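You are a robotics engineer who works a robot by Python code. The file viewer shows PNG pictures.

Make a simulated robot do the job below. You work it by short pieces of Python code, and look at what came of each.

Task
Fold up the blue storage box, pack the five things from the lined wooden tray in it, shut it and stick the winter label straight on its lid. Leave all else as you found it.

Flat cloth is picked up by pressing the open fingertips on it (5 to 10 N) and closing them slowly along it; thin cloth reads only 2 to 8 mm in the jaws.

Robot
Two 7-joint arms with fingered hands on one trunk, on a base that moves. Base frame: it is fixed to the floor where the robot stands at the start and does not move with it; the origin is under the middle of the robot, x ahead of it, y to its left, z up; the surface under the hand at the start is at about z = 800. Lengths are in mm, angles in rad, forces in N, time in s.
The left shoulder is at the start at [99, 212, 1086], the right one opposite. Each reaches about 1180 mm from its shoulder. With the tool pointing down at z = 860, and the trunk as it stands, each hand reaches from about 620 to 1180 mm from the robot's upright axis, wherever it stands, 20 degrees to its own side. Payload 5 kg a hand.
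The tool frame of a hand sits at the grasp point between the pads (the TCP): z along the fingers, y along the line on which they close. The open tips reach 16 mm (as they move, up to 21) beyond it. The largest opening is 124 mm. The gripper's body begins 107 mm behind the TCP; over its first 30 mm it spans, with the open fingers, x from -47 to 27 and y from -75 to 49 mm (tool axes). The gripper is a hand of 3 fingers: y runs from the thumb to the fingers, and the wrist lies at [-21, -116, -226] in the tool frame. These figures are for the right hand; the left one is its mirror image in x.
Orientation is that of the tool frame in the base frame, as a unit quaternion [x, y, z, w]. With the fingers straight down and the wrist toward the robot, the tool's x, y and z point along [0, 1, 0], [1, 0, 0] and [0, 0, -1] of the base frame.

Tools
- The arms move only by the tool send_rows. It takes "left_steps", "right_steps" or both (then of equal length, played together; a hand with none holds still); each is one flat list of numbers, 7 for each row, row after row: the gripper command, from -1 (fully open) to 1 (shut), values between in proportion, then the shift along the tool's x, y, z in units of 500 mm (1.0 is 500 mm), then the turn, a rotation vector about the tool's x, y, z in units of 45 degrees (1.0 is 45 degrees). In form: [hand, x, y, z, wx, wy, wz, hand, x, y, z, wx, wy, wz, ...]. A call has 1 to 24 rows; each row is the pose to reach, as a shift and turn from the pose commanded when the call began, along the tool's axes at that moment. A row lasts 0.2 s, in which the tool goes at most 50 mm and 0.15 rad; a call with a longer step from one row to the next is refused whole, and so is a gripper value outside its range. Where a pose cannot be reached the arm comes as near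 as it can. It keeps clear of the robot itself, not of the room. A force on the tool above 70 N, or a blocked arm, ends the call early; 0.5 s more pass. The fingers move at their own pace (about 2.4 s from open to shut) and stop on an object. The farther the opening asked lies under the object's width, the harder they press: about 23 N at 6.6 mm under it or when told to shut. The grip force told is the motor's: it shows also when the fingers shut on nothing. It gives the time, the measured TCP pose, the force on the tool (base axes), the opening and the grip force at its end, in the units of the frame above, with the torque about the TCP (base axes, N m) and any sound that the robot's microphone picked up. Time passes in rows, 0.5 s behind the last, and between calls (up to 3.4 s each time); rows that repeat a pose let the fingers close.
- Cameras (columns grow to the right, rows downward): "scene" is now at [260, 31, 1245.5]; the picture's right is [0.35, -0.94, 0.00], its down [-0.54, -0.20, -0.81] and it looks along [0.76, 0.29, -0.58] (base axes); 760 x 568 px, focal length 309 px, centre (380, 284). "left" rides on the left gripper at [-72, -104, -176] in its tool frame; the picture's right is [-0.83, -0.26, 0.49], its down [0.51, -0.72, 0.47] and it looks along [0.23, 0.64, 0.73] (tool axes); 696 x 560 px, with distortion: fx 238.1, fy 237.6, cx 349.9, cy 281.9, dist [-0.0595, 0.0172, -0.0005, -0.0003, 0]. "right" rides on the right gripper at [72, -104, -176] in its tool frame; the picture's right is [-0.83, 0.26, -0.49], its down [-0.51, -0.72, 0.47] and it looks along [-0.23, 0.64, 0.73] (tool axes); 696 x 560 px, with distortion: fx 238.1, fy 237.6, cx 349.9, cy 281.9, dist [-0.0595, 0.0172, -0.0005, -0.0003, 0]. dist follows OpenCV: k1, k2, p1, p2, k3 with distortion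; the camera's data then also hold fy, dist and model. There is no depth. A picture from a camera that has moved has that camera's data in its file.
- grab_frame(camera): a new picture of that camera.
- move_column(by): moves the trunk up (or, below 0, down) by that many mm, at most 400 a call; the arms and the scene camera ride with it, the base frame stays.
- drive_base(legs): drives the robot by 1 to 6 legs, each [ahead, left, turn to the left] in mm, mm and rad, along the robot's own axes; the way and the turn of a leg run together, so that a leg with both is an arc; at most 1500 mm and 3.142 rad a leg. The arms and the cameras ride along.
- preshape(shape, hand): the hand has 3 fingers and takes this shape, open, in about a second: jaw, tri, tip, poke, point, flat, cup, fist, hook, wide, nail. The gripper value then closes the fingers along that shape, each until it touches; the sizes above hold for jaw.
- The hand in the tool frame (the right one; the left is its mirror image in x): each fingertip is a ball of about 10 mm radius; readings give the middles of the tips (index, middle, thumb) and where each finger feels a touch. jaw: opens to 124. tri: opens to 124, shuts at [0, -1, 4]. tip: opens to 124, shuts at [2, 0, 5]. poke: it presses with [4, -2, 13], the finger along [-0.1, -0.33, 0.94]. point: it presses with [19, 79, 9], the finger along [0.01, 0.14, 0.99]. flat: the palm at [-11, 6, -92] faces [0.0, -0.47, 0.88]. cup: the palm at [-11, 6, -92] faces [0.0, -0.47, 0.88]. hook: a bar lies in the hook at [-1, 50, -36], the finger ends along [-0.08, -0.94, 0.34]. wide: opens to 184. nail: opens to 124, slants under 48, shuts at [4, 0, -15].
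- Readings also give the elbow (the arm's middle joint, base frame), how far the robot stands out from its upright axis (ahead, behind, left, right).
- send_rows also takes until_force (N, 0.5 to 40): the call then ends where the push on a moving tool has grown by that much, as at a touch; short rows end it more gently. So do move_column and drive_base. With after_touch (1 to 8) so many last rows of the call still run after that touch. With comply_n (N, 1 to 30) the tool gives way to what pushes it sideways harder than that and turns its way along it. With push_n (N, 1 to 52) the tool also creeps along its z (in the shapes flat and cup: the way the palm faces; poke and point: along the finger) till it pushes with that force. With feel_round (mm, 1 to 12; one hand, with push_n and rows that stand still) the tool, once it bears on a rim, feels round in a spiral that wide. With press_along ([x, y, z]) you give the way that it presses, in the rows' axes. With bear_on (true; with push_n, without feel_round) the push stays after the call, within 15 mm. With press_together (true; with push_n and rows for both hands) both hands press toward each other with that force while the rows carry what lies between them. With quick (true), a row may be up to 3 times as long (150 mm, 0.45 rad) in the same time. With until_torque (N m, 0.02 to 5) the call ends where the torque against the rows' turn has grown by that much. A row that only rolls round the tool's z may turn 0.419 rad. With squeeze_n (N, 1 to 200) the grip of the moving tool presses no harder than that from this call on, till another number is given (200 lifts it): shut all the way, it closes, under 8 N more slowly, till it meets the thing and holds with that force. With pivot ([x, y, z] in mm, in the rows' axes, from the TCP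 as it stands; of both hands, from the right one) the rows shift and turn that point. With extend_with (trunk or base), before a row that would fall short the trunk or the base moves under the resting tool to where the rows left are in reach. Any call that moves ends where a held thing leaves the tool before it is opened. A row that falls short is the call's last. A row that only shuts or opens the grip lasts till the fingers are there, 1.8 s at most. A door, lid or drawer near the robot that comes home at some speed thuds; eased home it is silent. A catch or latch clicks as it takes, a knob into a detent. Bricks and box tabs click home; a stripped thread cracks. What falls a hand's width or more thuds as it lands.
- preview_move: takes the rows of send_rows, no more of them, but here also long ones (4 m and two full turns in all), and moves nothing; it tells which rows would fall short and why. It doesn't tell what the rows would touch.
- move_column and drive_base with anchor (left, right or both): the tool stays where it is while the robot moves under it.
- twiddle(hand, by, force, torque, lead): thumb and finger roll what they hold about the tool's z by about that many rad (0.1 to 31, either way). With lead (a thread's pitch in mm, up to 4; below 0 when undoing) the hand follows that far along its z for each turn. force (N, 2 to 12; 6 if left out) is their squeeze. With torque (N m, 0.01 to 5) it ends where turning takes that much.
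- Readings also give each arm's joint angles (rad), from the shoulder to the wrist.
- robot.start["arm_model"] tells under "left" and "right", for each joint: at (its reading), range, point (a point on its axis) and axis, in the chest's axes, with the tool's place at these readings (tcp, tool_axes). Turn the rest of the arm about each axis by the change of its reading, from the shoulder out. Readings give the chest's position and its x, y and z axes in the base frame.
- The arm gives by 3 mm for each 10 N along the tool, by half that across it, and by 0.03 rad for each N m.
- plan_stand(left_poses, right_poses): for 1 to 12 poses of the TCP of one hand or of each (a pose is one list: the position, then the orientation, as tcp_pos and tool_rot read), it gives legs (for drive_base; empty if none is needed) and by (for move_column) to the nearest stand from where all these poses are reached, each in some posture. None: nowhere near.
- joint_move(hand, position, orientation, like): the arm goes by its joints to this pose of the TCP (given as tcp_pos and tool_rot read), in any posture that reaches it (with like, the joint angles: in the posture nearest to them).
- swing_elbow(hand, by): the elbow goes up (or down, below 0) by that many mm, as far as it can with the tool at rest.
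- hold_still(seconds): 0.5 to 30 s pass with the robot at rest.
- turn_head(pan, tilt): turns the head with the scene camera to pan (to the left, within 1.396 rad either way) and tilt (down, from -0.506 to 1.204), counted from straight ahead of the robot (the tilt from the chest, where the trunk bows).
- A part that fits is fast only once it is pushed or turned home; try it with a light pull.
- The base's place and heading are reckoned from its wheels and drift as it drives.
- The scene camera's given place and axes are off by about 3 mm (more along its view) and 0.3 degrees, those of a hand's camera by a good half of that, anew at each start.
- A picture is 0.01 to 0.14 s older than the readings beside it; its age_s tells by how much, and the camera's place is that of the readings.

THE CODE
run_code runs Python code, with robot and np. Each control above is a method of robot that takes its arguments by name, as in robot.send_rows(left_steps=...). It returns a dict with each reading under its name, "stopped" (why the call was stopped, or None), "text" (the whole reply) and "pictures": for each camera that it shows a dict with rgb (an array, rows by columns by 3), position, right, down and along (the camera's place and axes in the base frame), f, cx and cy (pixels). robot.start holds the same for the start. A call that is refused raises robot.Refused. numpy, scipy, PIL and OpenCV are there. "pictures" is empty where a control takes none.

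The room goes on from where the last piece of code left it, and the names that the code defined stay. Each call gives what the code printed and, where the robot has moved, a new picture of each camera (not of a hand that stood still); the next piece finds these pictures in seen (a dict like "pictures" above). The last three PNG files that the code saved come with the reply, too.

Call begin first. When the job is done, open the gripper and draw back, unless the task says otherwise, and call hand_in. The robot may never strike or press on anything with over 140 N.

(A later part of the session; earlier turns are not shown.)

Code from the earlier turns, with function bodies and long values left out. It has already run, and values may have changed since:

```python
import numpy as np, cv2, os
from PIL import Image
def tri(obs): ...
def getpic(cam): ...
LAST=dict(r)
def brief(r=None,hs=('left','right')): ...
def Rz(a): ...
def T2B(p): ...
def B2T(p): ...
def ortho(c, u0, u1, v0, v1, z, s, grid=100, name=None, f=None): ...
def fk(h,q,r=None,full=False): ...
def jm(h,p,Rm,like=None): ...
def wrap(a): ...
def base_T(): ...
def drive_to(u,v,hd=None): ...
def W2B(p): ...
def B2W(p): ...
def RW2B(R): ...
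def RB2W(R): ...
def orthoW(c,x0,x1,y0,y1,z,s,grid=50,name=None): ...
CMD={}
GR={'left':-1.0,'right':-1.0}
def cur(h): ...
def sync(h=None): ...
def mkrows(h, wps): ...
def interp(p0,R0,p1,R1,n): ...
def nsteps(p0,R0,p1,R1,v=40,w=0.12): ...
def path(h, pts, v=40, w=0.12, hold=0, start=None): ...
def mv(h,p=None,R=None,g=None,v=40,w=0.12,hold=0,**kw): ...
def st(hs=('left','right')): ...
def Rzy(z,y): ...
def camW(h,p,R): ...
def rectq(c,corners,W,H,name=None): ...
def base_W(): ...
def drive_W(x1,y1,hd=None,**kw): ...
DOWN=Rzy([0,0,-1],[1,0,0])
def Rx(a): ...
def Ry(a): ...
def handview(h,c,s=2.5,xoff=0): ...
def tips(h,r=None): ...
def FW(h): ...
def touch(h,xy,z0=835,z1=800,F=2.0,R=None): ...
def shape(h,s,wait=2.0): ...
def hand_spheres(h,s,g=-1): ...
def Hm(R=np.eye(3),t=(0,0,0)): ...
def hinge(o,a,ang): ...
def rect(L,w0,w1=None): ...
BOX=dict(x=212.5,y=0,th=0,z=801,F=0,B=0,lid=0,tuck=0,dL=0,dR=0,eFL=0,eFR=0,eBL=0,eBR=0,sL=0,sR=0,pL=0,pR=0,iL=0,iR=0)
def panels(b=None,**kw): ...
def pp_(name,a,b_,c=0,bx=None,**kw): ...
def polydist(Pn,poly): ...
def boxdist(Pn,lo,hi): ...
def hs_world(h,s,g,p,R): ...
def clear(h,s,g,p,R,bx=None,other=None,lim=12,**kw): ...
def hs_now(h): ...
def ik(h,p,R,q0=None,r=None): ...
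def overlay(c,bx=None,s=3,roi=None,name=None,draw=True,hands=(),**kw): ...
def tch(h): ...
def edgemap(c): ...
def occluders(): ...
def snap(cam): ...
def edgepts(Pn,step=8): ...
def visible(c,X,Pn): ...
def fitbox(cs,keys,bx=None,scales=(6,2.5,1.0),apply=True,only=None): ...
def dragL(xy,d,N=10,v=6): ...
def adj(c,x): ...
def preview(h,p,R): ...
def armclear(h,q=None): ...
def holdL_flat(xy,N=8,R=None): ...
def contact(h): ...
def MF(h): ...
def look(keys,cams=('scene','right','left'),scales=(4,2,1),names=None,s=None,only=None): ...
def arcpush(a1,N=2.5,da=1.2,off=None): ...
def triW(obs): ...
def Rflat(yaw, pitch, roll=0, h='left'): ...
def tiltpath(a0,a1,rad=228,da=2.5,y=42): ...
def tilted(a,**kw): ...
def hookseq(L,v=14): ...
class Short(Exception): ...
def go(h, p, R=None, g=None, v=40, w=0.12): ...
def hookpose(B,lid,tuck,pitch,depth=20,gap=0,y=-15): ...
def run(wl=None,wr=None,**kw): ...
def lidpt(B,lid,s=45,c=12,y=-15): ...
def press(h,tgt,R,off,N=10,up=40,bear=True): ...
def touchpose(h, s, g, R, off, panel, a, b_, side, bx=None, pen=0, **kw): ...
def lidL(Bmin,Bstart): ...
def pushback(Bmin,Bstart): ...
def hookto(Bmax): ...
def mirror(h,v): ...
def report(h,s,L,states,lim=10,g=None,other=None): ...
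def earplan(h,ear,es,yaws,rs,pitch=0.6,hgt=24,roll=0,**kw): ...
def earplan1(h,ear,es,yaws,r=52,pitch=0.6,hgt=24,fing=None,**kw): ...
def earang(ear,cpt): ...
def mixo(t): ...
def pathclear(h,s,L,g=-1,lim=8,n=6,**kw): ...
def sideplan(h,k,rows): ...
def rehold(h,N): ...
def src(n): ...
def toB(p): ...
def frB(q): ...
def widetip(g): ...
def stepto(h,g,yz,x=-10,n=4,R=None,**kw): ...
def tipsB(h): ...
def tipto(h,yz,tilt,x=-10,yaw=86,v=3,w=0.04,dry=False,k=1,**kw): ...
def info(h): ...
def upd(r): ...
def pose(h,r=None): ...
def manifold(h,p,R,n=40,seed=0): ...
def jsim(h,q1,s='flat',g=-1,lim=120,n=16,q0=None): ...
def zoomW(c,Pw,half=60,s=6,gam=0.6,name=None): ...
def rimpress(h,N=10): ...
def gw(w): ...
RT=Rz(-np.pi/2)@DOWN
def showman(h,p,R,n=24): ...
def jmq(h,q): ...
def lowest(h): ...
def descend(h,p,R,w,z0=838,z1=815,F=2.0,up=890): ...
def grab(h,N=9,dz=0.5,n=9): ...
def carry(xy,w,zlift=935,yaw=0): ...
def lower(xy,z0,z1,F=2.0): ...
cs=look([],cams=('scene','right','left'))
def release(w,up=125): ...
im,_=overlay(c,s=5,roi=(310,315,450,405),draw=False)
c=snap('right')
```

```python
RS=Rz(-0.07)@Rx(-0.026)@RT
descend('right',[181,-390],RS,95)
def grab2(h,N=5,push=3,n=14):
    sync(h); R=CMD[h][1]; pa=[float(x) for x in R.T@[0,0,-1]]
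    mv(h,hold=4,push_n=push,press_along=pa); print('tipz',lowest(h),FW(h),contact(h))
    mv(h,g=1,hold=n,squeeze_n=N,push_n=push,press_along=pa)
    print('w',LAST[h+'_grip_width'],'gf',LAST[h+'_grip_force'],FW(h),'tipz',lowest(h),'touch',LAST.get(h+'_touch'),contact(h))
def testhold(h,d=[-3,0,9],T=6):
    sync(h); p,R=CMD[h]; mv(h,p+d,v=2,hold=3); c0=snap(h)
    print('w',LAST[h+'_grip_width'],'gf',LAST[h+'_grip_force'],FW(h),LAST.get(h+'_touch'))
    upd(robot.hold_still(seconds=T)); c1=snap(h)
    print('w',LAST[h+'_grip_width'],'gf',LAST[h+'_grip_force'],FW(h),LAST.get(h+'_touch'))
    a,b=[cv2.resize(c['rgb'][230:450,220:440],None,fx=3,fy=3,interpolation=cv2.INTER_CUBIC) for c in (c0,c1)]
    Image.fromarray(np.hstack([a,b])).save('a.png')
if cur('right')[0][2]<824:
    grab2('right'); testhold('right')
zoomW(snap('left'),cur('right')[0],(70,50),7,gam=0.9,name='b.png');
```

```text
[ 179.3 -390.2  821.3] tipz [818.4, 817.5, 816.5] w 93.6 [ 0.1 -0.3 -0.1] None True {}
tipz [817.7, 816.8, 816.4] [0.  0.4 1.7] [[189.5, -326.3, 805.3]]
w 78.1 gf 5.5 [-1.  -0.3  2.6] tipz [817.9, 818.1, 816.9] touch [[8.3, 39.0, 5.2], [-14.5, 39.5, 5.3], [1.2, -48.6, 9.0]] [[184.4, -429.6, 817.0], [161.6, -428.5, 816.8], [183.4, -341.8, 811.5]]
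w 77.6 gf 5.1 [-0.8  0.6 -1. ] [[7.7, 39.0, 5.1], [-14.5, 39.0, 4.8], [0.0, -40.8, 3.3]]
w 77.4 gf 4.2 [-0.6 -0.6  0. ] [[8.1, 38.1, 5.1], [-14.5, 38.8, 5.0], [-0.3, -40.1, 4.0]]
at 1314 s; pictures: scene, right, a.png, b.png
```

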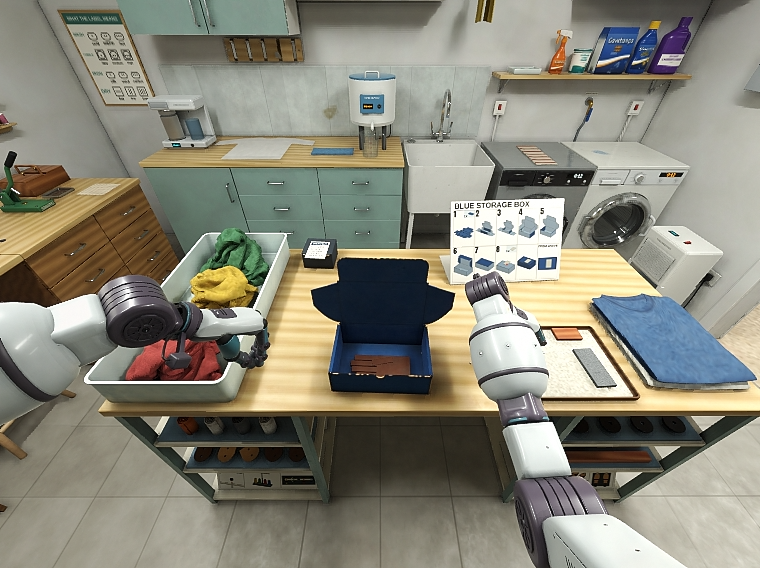

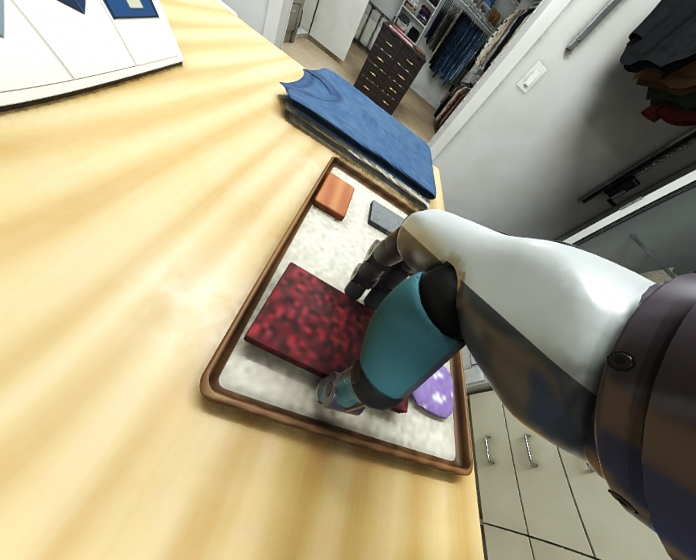

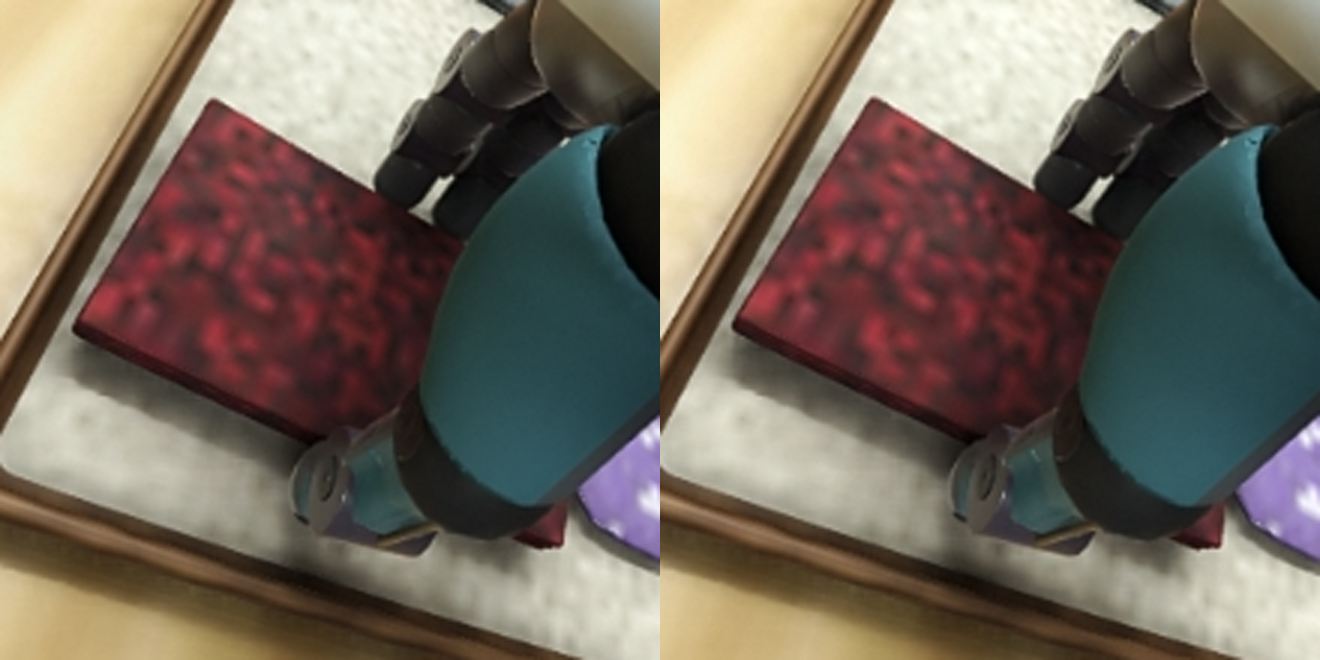

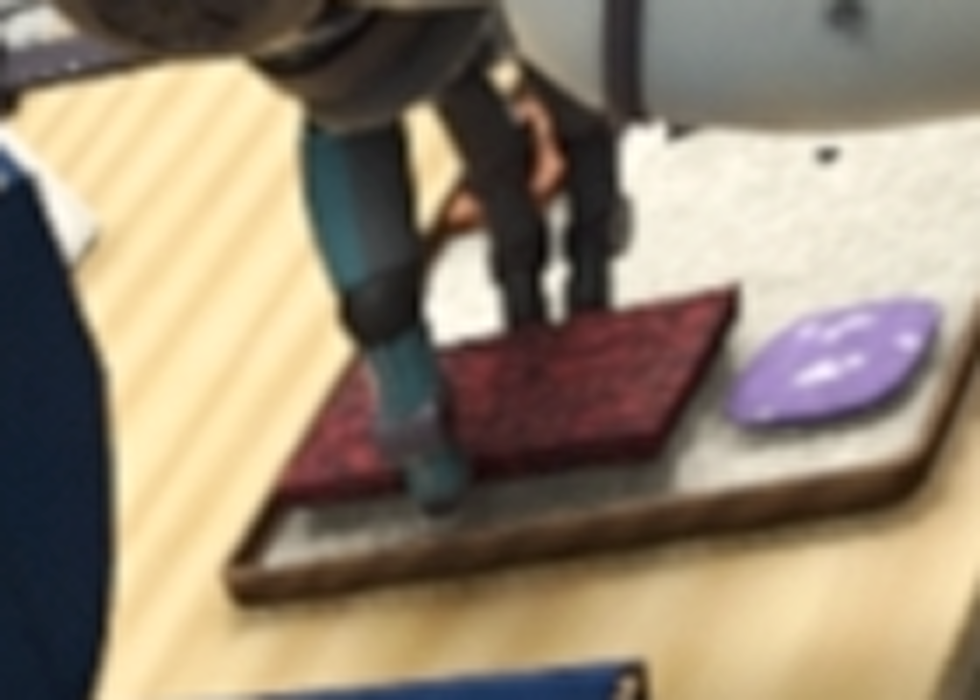

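```python
sync('right'); p,R=CMD['right']
R1=Ry(-0.09)@Rz(0.07)@R
mv('right',np.array([p[0],p[1]-6,842]),R1,v=2.5,w=0.02)
mv('right',np.array([201,p[1]-6,840]),v=3,hold=1)
r=mv('right',np.array([201,p[1]-6,820]),v=1,until_force=1.5); print(cur('right')[0],lowest('right'),FW('right'),r['stopped'] is not None,LAST.get('right_touch'))
zoomW(snap('left'),cur('right')[0],(70,50),7,gam=0.9,name='b.png');
```

```text
[ 203.5 -398.4  827.9] [825.5, 823.8, 822.2] [-0.2 -0.2  0.3] True [[8.7, 38.8, 5.1], [-15.6, 39.4, 4.9], [0.3, -41.0, 3.7]]
at 1321 s; pictures: scene, right, b.png
```

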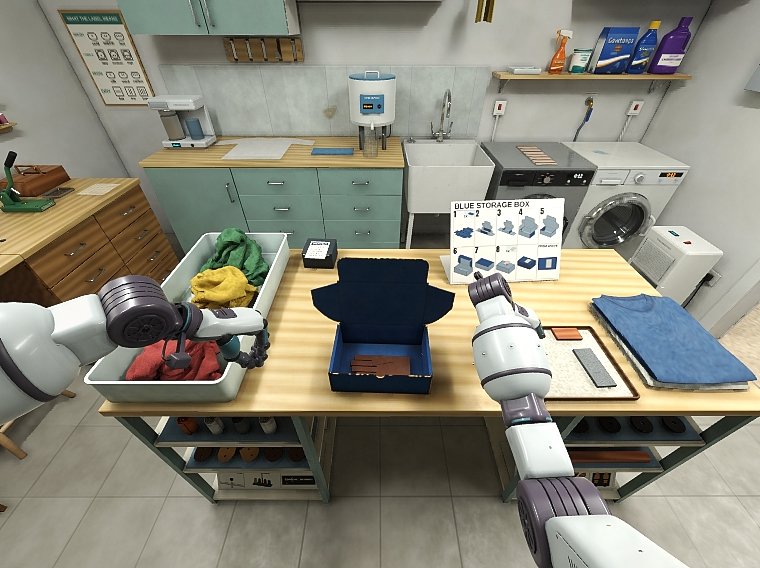

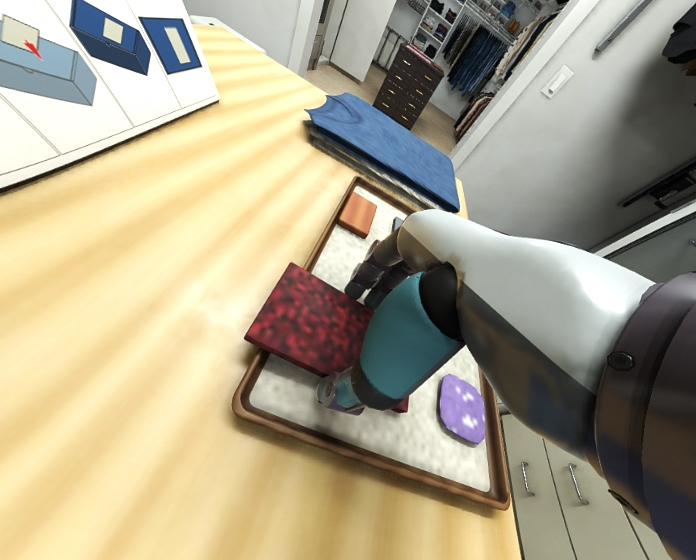

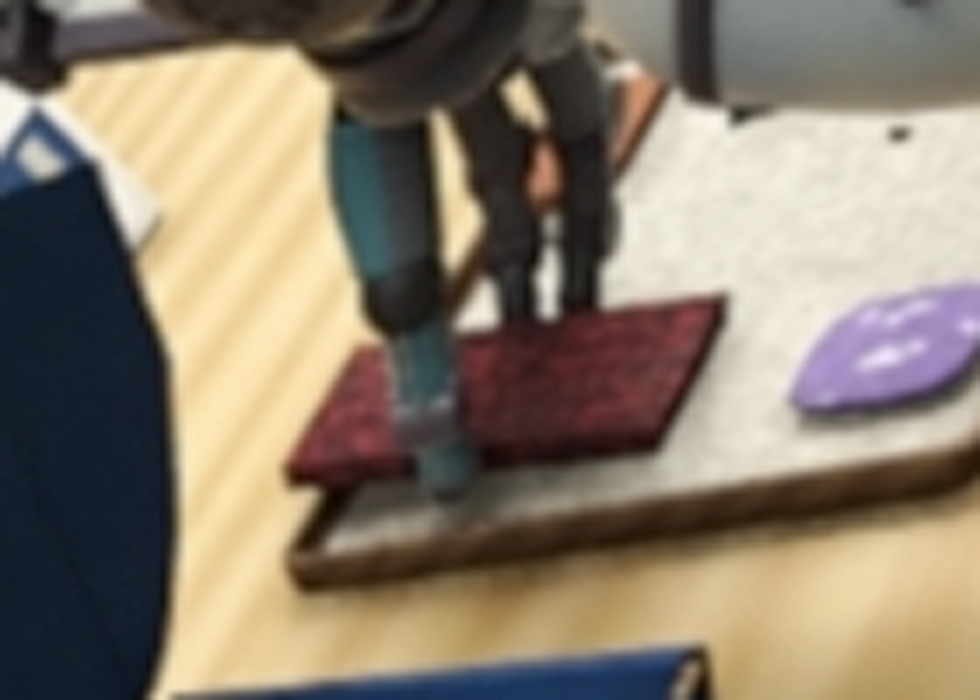

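```python
sync('right'); p,R=CMD['right']
mv('right',g=gw(93),hold=6); print(LAST['right_grip_width'],LAST.get('right_touch'))
R2=Rx(0.024)@R
r=mv('right',p+[1,0,-6],R2,v=1,w=0.01,until_force=1.5,hold=1); print(cur('right')[0],lowest('right'),FW('right'),r['stopped'] is not None,LAST.get('right_touch'))
mv('right',g=1,hold=12,squeeze_n=6); print('w',LAST['right_grip_width'],'gf',LAST['right_grip_force'],lowest('right'),LAST.get('right_touch'))
testhold('right',[0,0,12],4)
zoomW(snap('left'),cur('right')[0],(70,50),7,gam=0.9,name='b.png');
```

```text
94.3 None
[ 203.7 -396.7  822.3] [818.6, 815.9, 817.5] [ 0.7 -0.4  0. ] True None
w 74.7 gf 6.2 [818.0, 816.9, 817.3] [[8.8, 37.9, 5.2], [-14.8, 38.1, 3.6], [0.2, -41.3, 3.8]]
w 74.7 gf 5.3 [-0.6  0.8 -0.4] [[9.2, 37.6, 4.9], [-14.7, 38.0, 4.3], [-0.1, -41.2, 4.8]]
w 74.5 gf 6.5 [-0.6  0.  -0.5] [[9.3, 37.7, 4.6], [-15.3, 38.0, 4.5], [0.8, -41.2, 3.8]]
at 1335 s; pictures: scene, right, a.png, b.png
```

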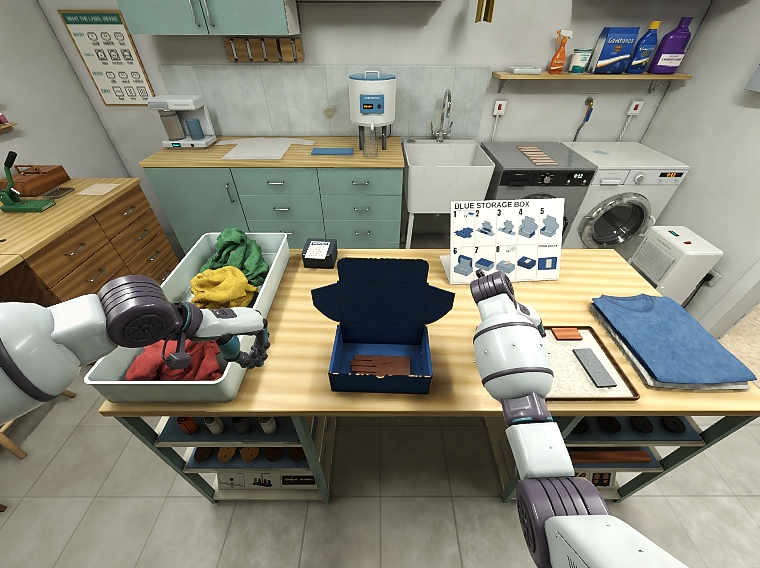

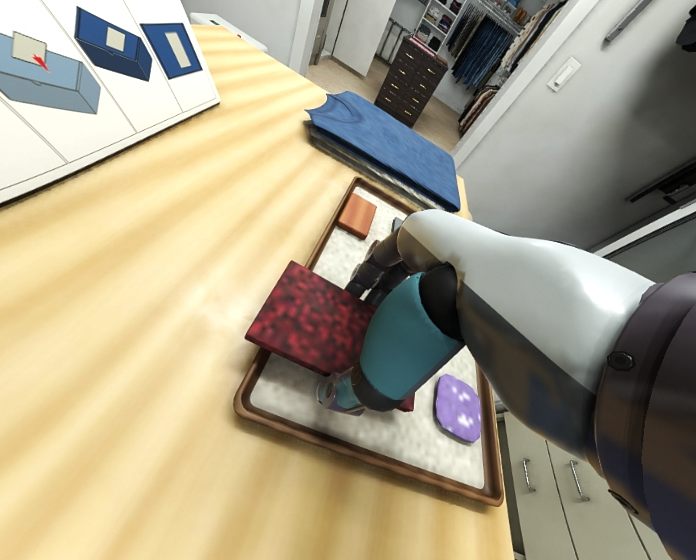

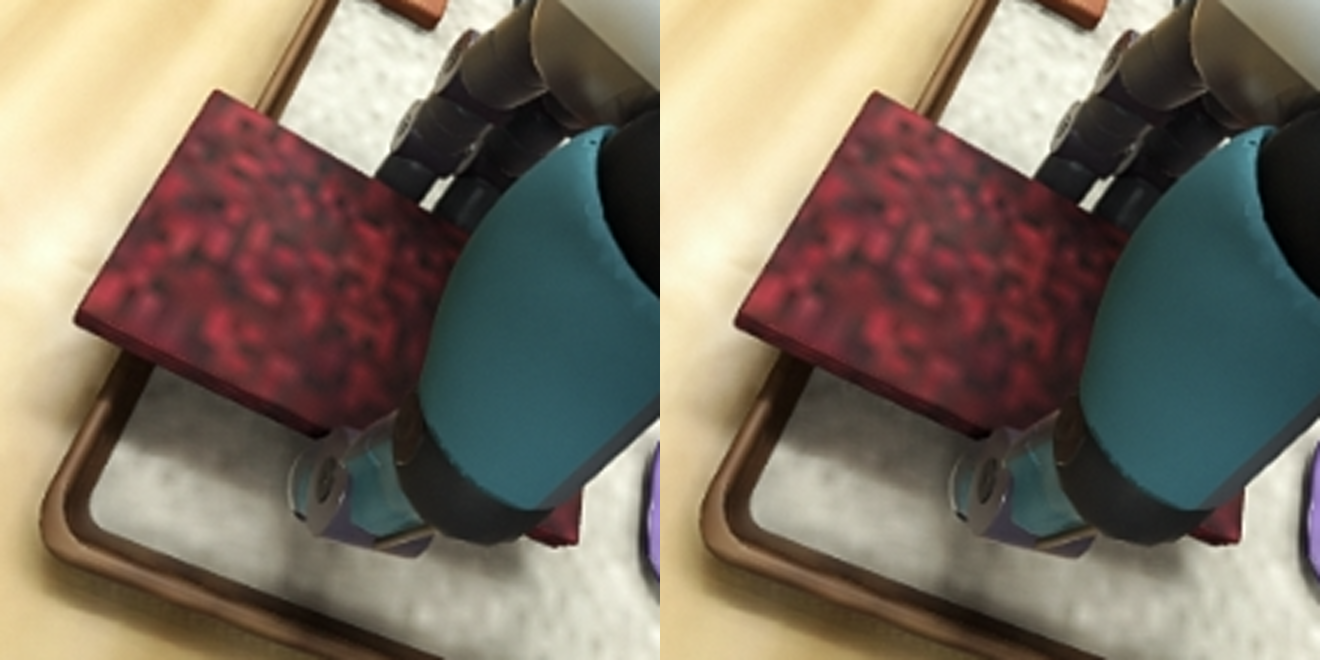

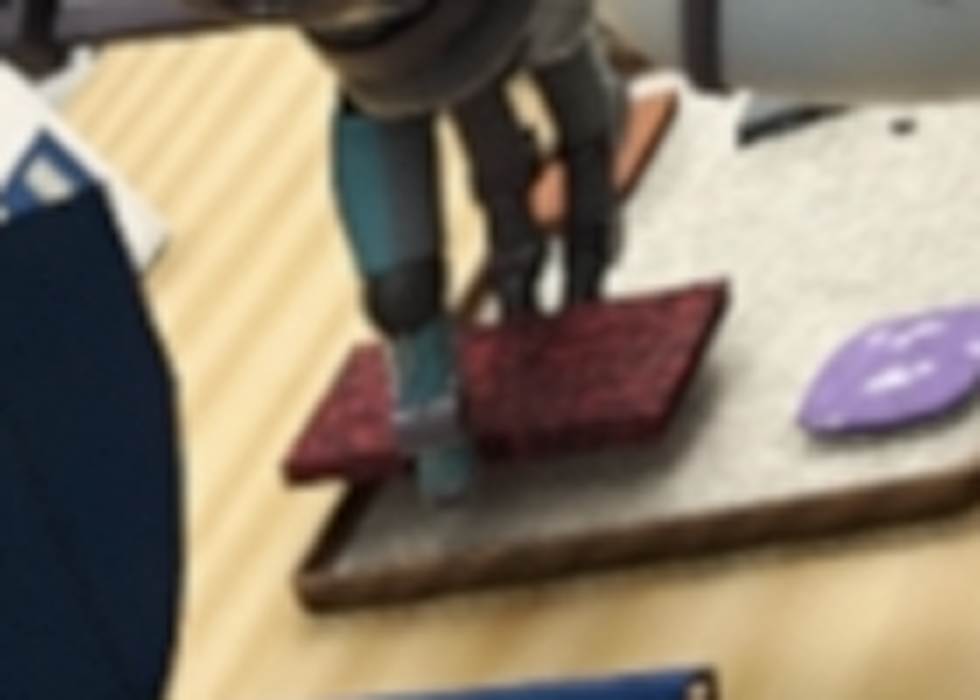

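```python
def carry2(xy,zlow=850,zl=916):
    sync('right'); p,R=CMD['right']; RB=Rz(BOX['th'])@DOWN
    w0=LAST['right_grip_width']
    run(wr=path('right',[(np.array([p[0],p[1],zlow]),None)],v=4))
    run(wr=path('right',[(np.array([92,-245,zlow]),RB)],v=10,w=0.06,hold=2))
    print('w',w0,LAST['right_grip_width'],LAST.get('right_touch'),FW('right')); c=snap('right')
    Image.fromarray(cv2.resize(c['rgb'][230:450,220:440],None,fx=3,fy=3,interpolation=cv2.INTER_CUBIC)).save('a.png')
carry2((-6,0))
zoomW(snap('scene'),cur('right')[0],(70,50),7,gam=0.9,name='b.png');
```

```text
w 74.5 74.4 [[9.2, 38.5, 5.8], [-15.1, 37.5, 3.9], [-0.1, -40.4, 4.2]] [ 0.2  1.1 -0.4]
at 1342 s; pictures: scene, right, a.png, b.png
```

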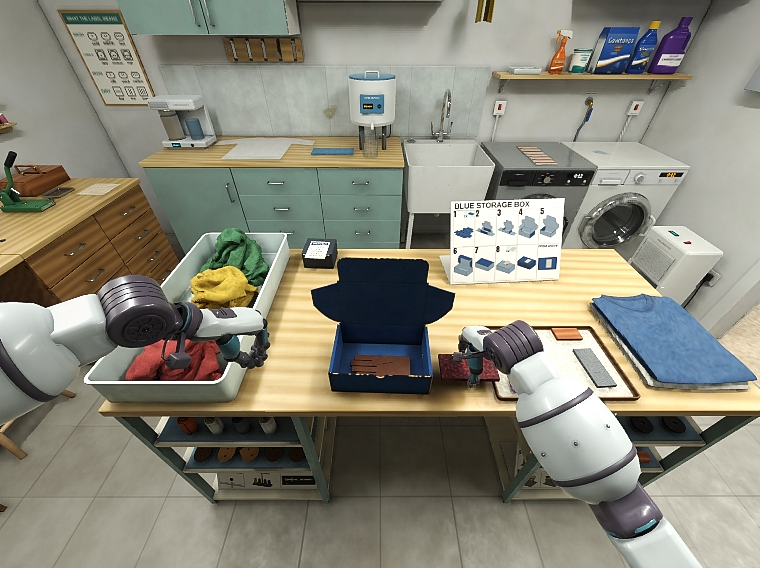

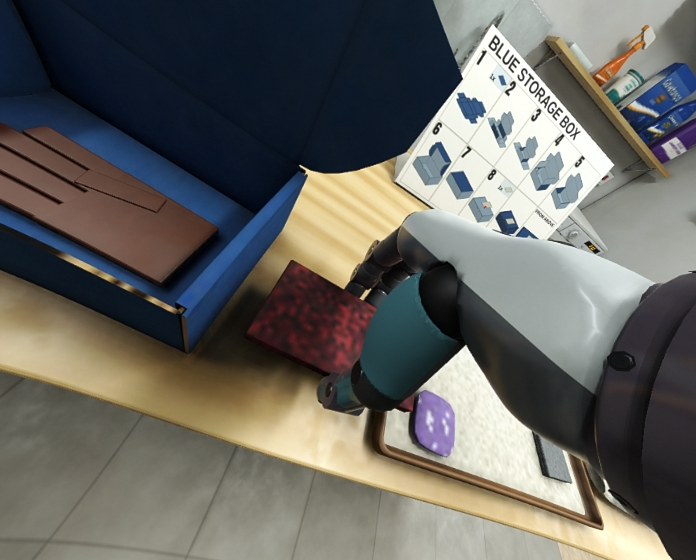

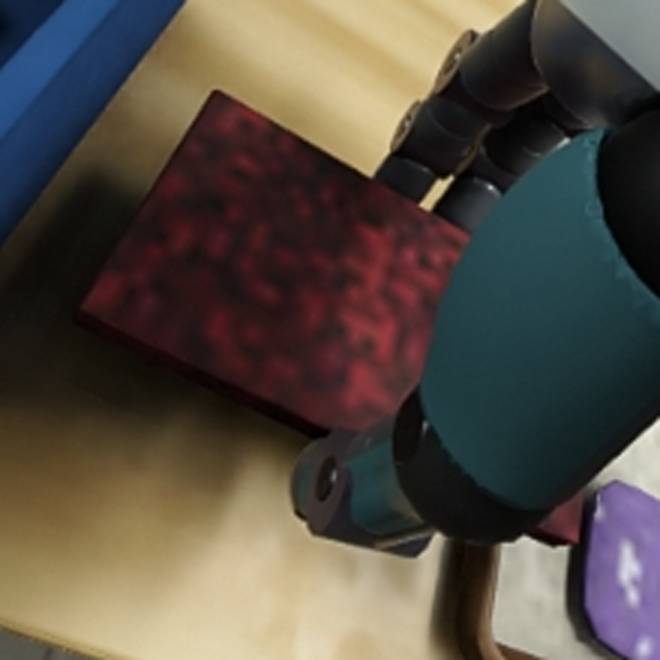

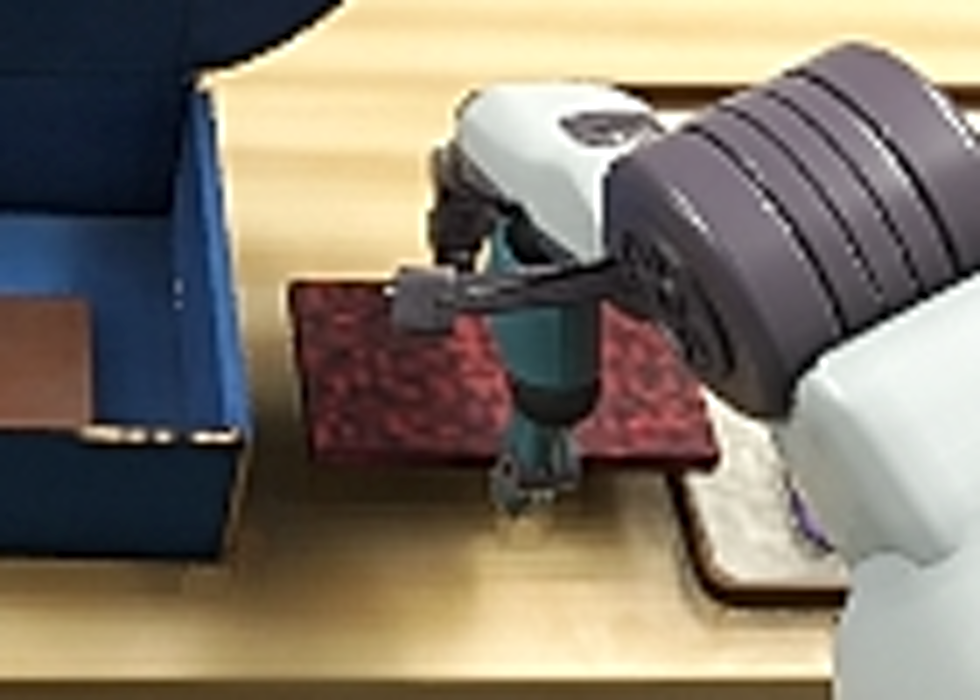

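```python
def over(xy,zl=917):
    p,R=CMD['right']; RB=Rz(BOX['th'])@DOWN
    L=[(np.array([p[0],p[1],zl]),RB),(frB([-22,xy[1],zl-801]),RB),(frB([xy[0],xy[1],zl-801-4]),RB)]
    run(wr=path('right',L[:1],v=7)+path('right',L[1:],v=12,hold=2,start=(L[0][0],RB,GR['right'])))
    print('w',LAST['right_grip_width'],LAST.get('right_touch'),toB(cur('right')[0]))
over((-6,0))
ok=lower((-6,0),38,14,F=1.8)
if ok: release(92)
cs=look(['x','y','th'],cams=('scene',),scales=(2,1))
im,_=overlay(cs['scene'],s=6,roi=(310,315,450,405),draw=False); Image.fromarray((255*(im/255.)**0.7).astype(np.uint8)).save('a.png')
```

```text
w 77.6 [[9.6, 37.7, 4.9], [-15.3, 37.2, 5.3], [0.3, -40.2, 3.6]] [ -5.1   0.7 109.3]
[-5.9 -0.9 24.7] [-0.  -0.3  0.1] [[9.3, 37.5, 5.3], [-15.2, 39.2, 5.2], [0.0, -41.0, 4.0]] True
open 90.4 None [ 0.1 -0.1  0.3]
{'x': 121.8, 'y': -11.9, 'th': -0.0343} cost 0.18
at 1365 s; pictures: scene, right, a.png
```

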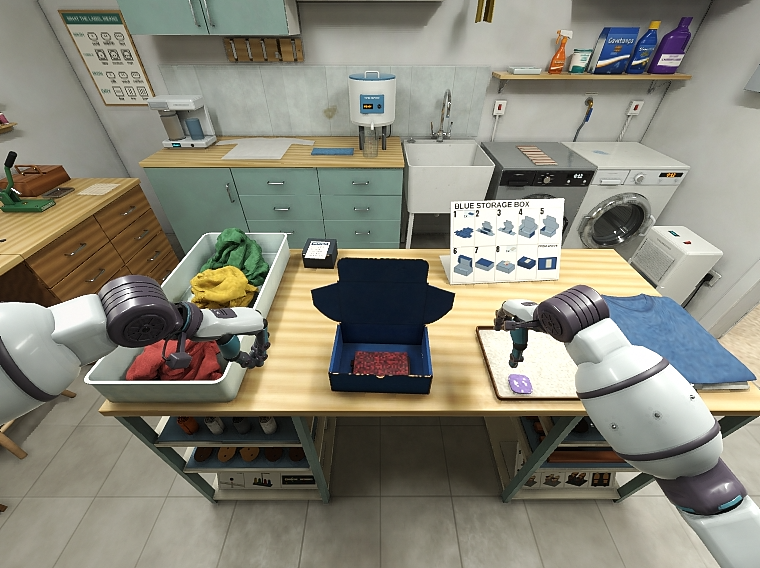

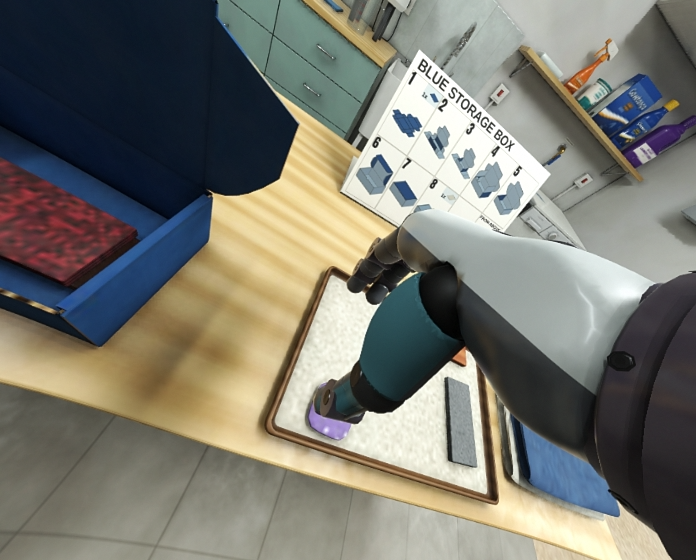

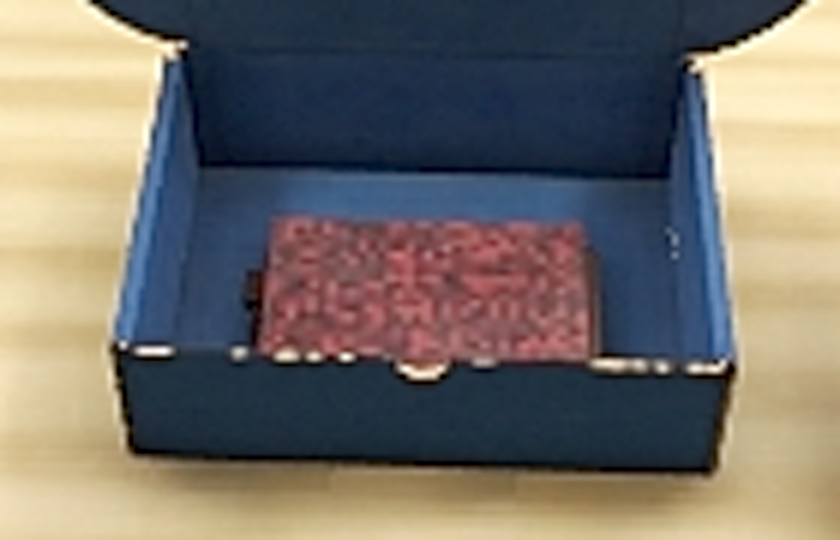

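```python
RS=Rz(0.047)@Rx(-0.016)@RT
descend('right',[114,-608.5],RS,74)
if cur('right')[0][2]<824:
    grab2('right',N=5,push=3); testhold('right',[0,0,9],4)
```

```text
[ 113.2 -607.6  819.9] tipz [815.5, 815.1, 816.0] w 73.5 [0.1 0.2 0.7] [[115.7, -553.5, 804.2]] True {}
tipz [815.9, 815.2, 815.9] [-0.6  1.1  3.2] [[116.6, -556.5, 803.3]]
w 46.7 gf 4.9 [ 0.6 -0.5  3.6] tipz [814.8, 814.9, 816.9] touch [[8.8, 22.3, 7.0], [-14.0, 23.3, 7.8], [1.7, -34.8, 8.4]] [[122.8, -629.7, 813.2], [100.0, -631.6, 812.2], [113.3, -572.9, 811.4]]
w 46.7 gf 5.1 [-0.4  0.6 -1.1] [[8.0, 20.8, 5.5], [-16.1, 21.8, 5.8], [0.0, -30.7, 4.8]]
w 45.6 gf 5.4 [0.  0.1 0.1] [[8.2, 21.4, 5.9], [-16.2, 21.9, 6.3], [0.2, -31.2, 6.0]]
at 1386 s; pictures: scene, right, a.png
```

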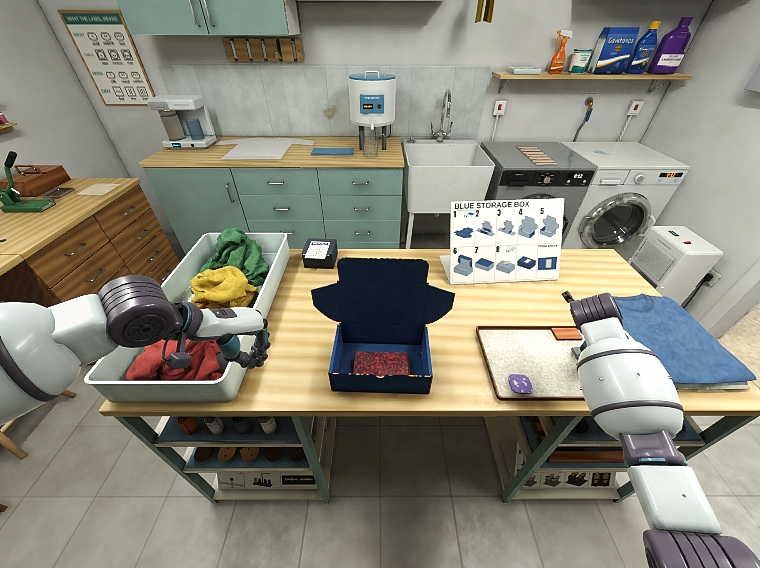

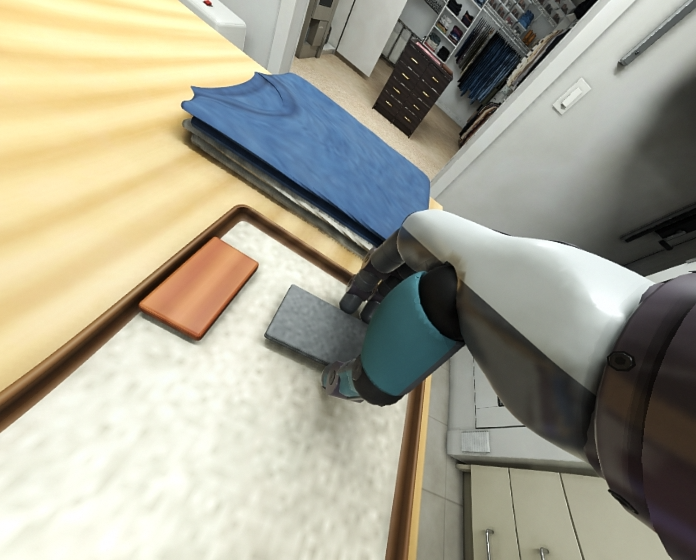

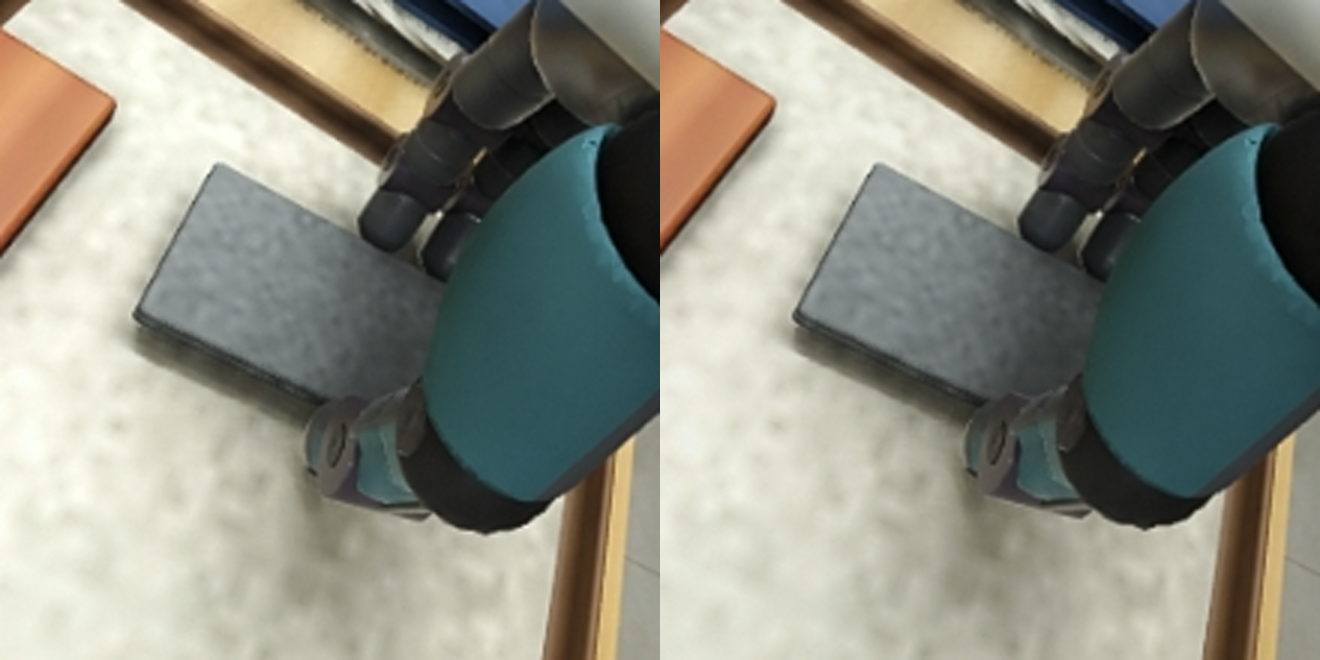

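```python
def regrip(x1,y1,tilt,w,dz,unroll=0.016,N=6):
    sync('right'); p,R=CMD['right']; R1=Ry(tilt)@R
    run(wr=path('right',[(np.array([p[0],p[1],841]),R1),(np.array([x1,y1,839]),None)],v=4,w=0.03))
    r=mv('right',np.array([x1,y1,818]),v=1,until_force=1.5); print('down',cur('right')[0],lowest('right'),FW('right'),r['stopped'] is not None,LAST.get('right_touch'))
    sync('right'); p,R=CMD['right']
    mv('right',g=gw(w),hold=6); print(LAST['right_grip_width'],LAST.get('right_touch'))
    r=mv('right',p+R[:,2]*dz,Rx(unroll)@R,v=1,w=0.01,until_force=1.5,hold=1); print('sunk',cur('right')[0],lowest('right'),FW('right'),r['stopped'] is not None,LAST.get('right_touch'))
    mv('right',g=1,hold=12,squeeze_n=N); print('w',LAST['right_grip_width'],'gf',LAST['right_grip_force'],lowest('right'),LAST.get('right_touch'))
regrip(68,-607,0.115,70,7)
testhold('right',[0,0,12],3)
```

```text
down [  67.7 -604.9  828.1] [821.9, 824.8, 824.4] [0.2 0.  0.6] True [[7.1, 21.7, 5.6], [-15.2, 22.3, 5.7], [0.0, -30.7, 6.2]]
69.7 None
sunk [  66.  -605.3  822.8] [816.8, 818.7, 819.4] [0.6 0.4 0.7] True [[14.1, 46.6, 16.0], None, None]
w 48.8 gf 6.0 [816.8, 819.3, 820.3] [[9.8, 27.2, 8.3], [-16.0, 25.3, 5.0], [0.2, -28.4, 2.8]]
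w 48.7 gf 6.2 [ 0.1 -0.3 -0.5] [[7.7, 24.1, 4.5], [-15.4, 25.0, 4.4], [0.1, -27.4, 2.6]]
w 48.7 gf 6.3 [-0.2 -0.9 -0.6] [[8.7, 24.0, 5.0], [-15.6, 25.4, 5.1], [0.1, -27.9, 3.6]]
at 1406 s; pictures: scene, right, a.png
```

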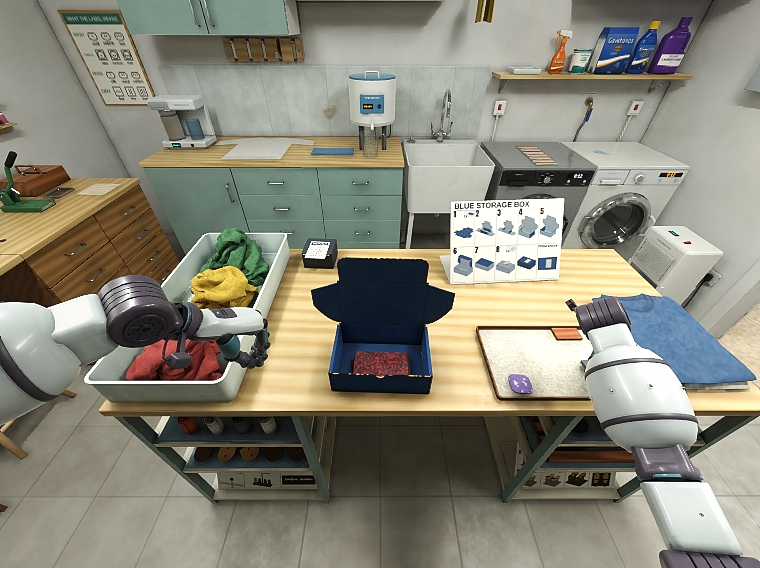

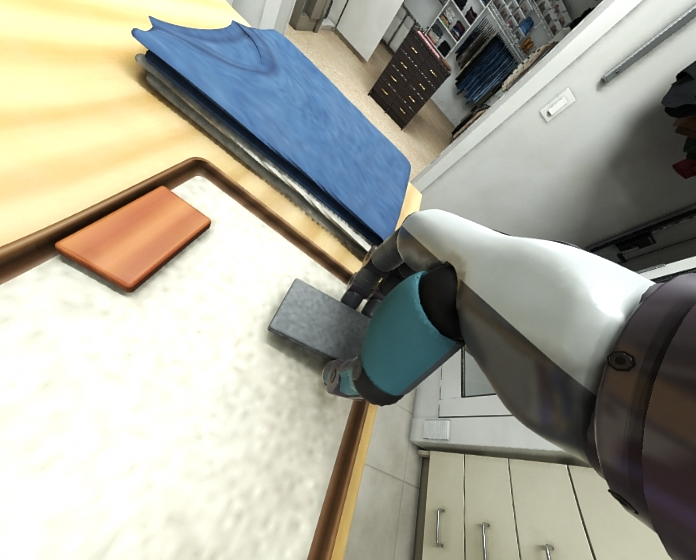

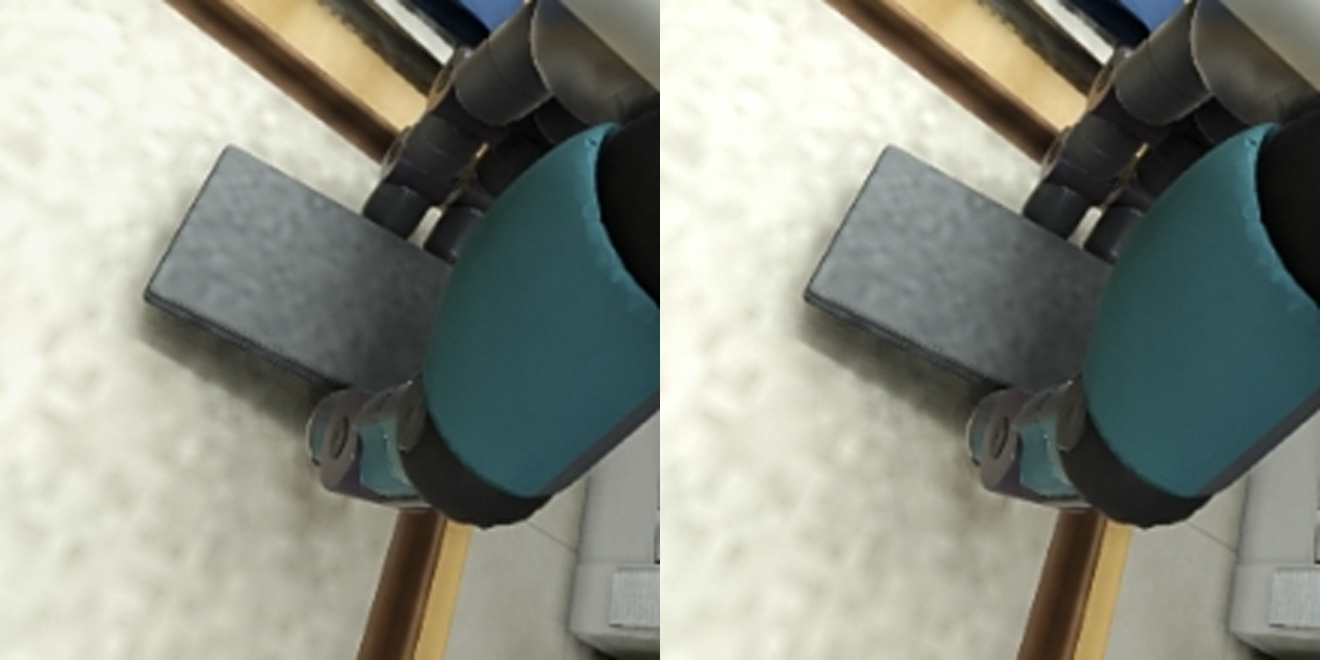

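```python
carry2((-6,0),zlow=852)
over((-6,0))
ok=lower((-6,0),54,30,F=2.0)
if ok: release(64)
cs=look(['x','y','th'],cams=('scene',),scales=(2,1))
im,_=overlay(cs['scene'],s=6,roi=(310,315,450,405),draw=False); Image.fromarray((255*(im/255.)**0.7).astype(np.uint8)).save('a.png')
go('right',np.array([170,-560,925.]),Rz(-0.8)@DOWN,v=25)
c=snap('right'); orthoW(c,0,280,-680,-290,817,2.6,grid=20,name='b.png');
```

```text
w 48.7 48.9 [[8.2, 24.3, 5.4], [-15.6, 25.4, 5.1], [-0.4, -27.5, 3.8]] [-0.5  0.6 -0.7]
w 48.9 [[7.7, 24.0, 5.1], [-16.0, 24.6, 5.9], [0.2, -27.9, 2.7]] [ -8.3   0.2 115.4]
[-7.8  2.6 41.7] [ 0.  -0.2  1.2] [[10.0, 26.6, 7.6], [-16.1, 25.3, 5.3], [-0.2, -27.6, 2.7]] True
open 62.9 None [ 0.2 -0.2  0.4]
{'x': 122.1, 'y': -12.2, 'th': -0.0389} cost 0.18
at 1443 s; pictures: scene, right, a.png, b.png
```

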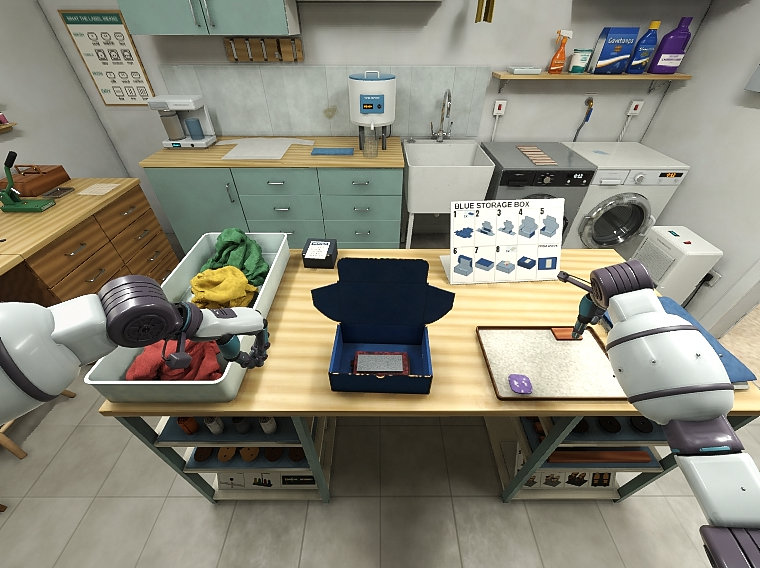

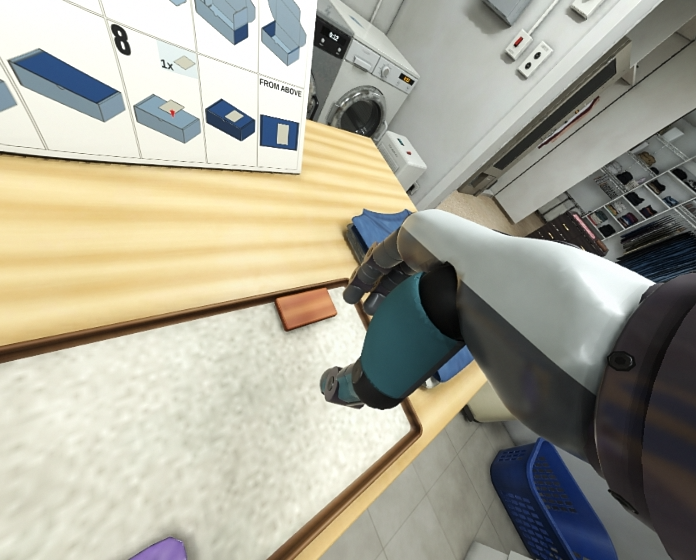

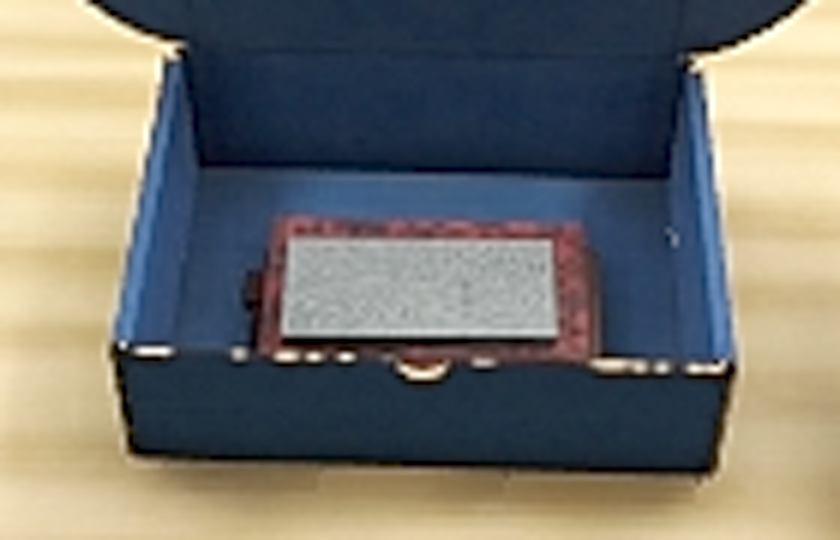

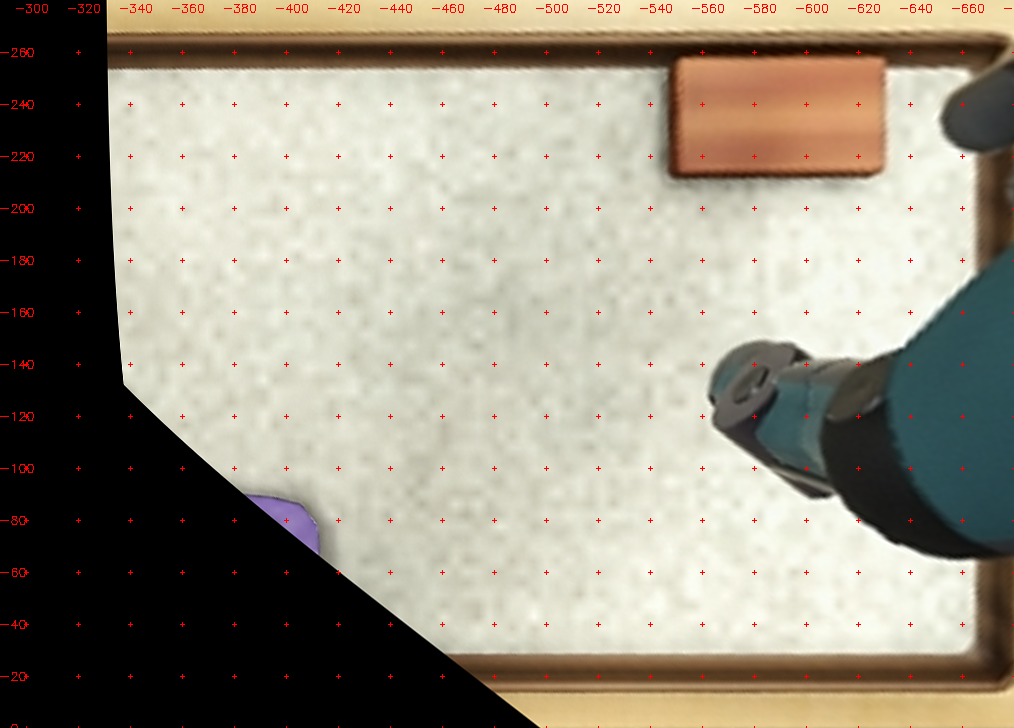

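```python
RS=Rx(-0.016)@RT
descend('right',[234,-590],RS,94)
if cur('right')[0][2]<824:
    grab2('right',N=6,push=2.5); testhold('right',[-5,0,9],5)
```

```text
[ 231.1 -588.8  819.9] tipz [816.2, 815.7, 815.6] w 93.5 [ 0.5  1.1 -0.4] None True {}
tipz [815.8, 815.3, 815.6] [-0.1 -0.4  2.6] [[219.7, -646.3, 804.1], [236.9, -523.8, 804.9]]
w 75.3 gf 5.5 [ 0.1 -0.1  2.7] tipz [817.0, 816.3, 817.1] touch [[7.5, 39.1, 5.9], [-13.8, 39.9, 6.7], [0.8, -46.5, 6.5]] [[241.2, -626.6, 815.5], [219.9, -627.3, 814.7], [234.7, -541.0, 813.8]]
w 75.3 gf 5.9 [-0.2  0.4  1.2] [[8.2, 39.0, 4.8], [-15.8, 38.1, 5.1], [-0.1, -41.2, 3.3]]
w 78.5 gf 6.0 [-0.4  0.3 -0.6] [[8.6, 39.4, 5.0], [-14.5, 38.1, 5.2], [-0.9, -41.7, 3.3]]
at 1461 s; pictures: scene, right, a.png
```

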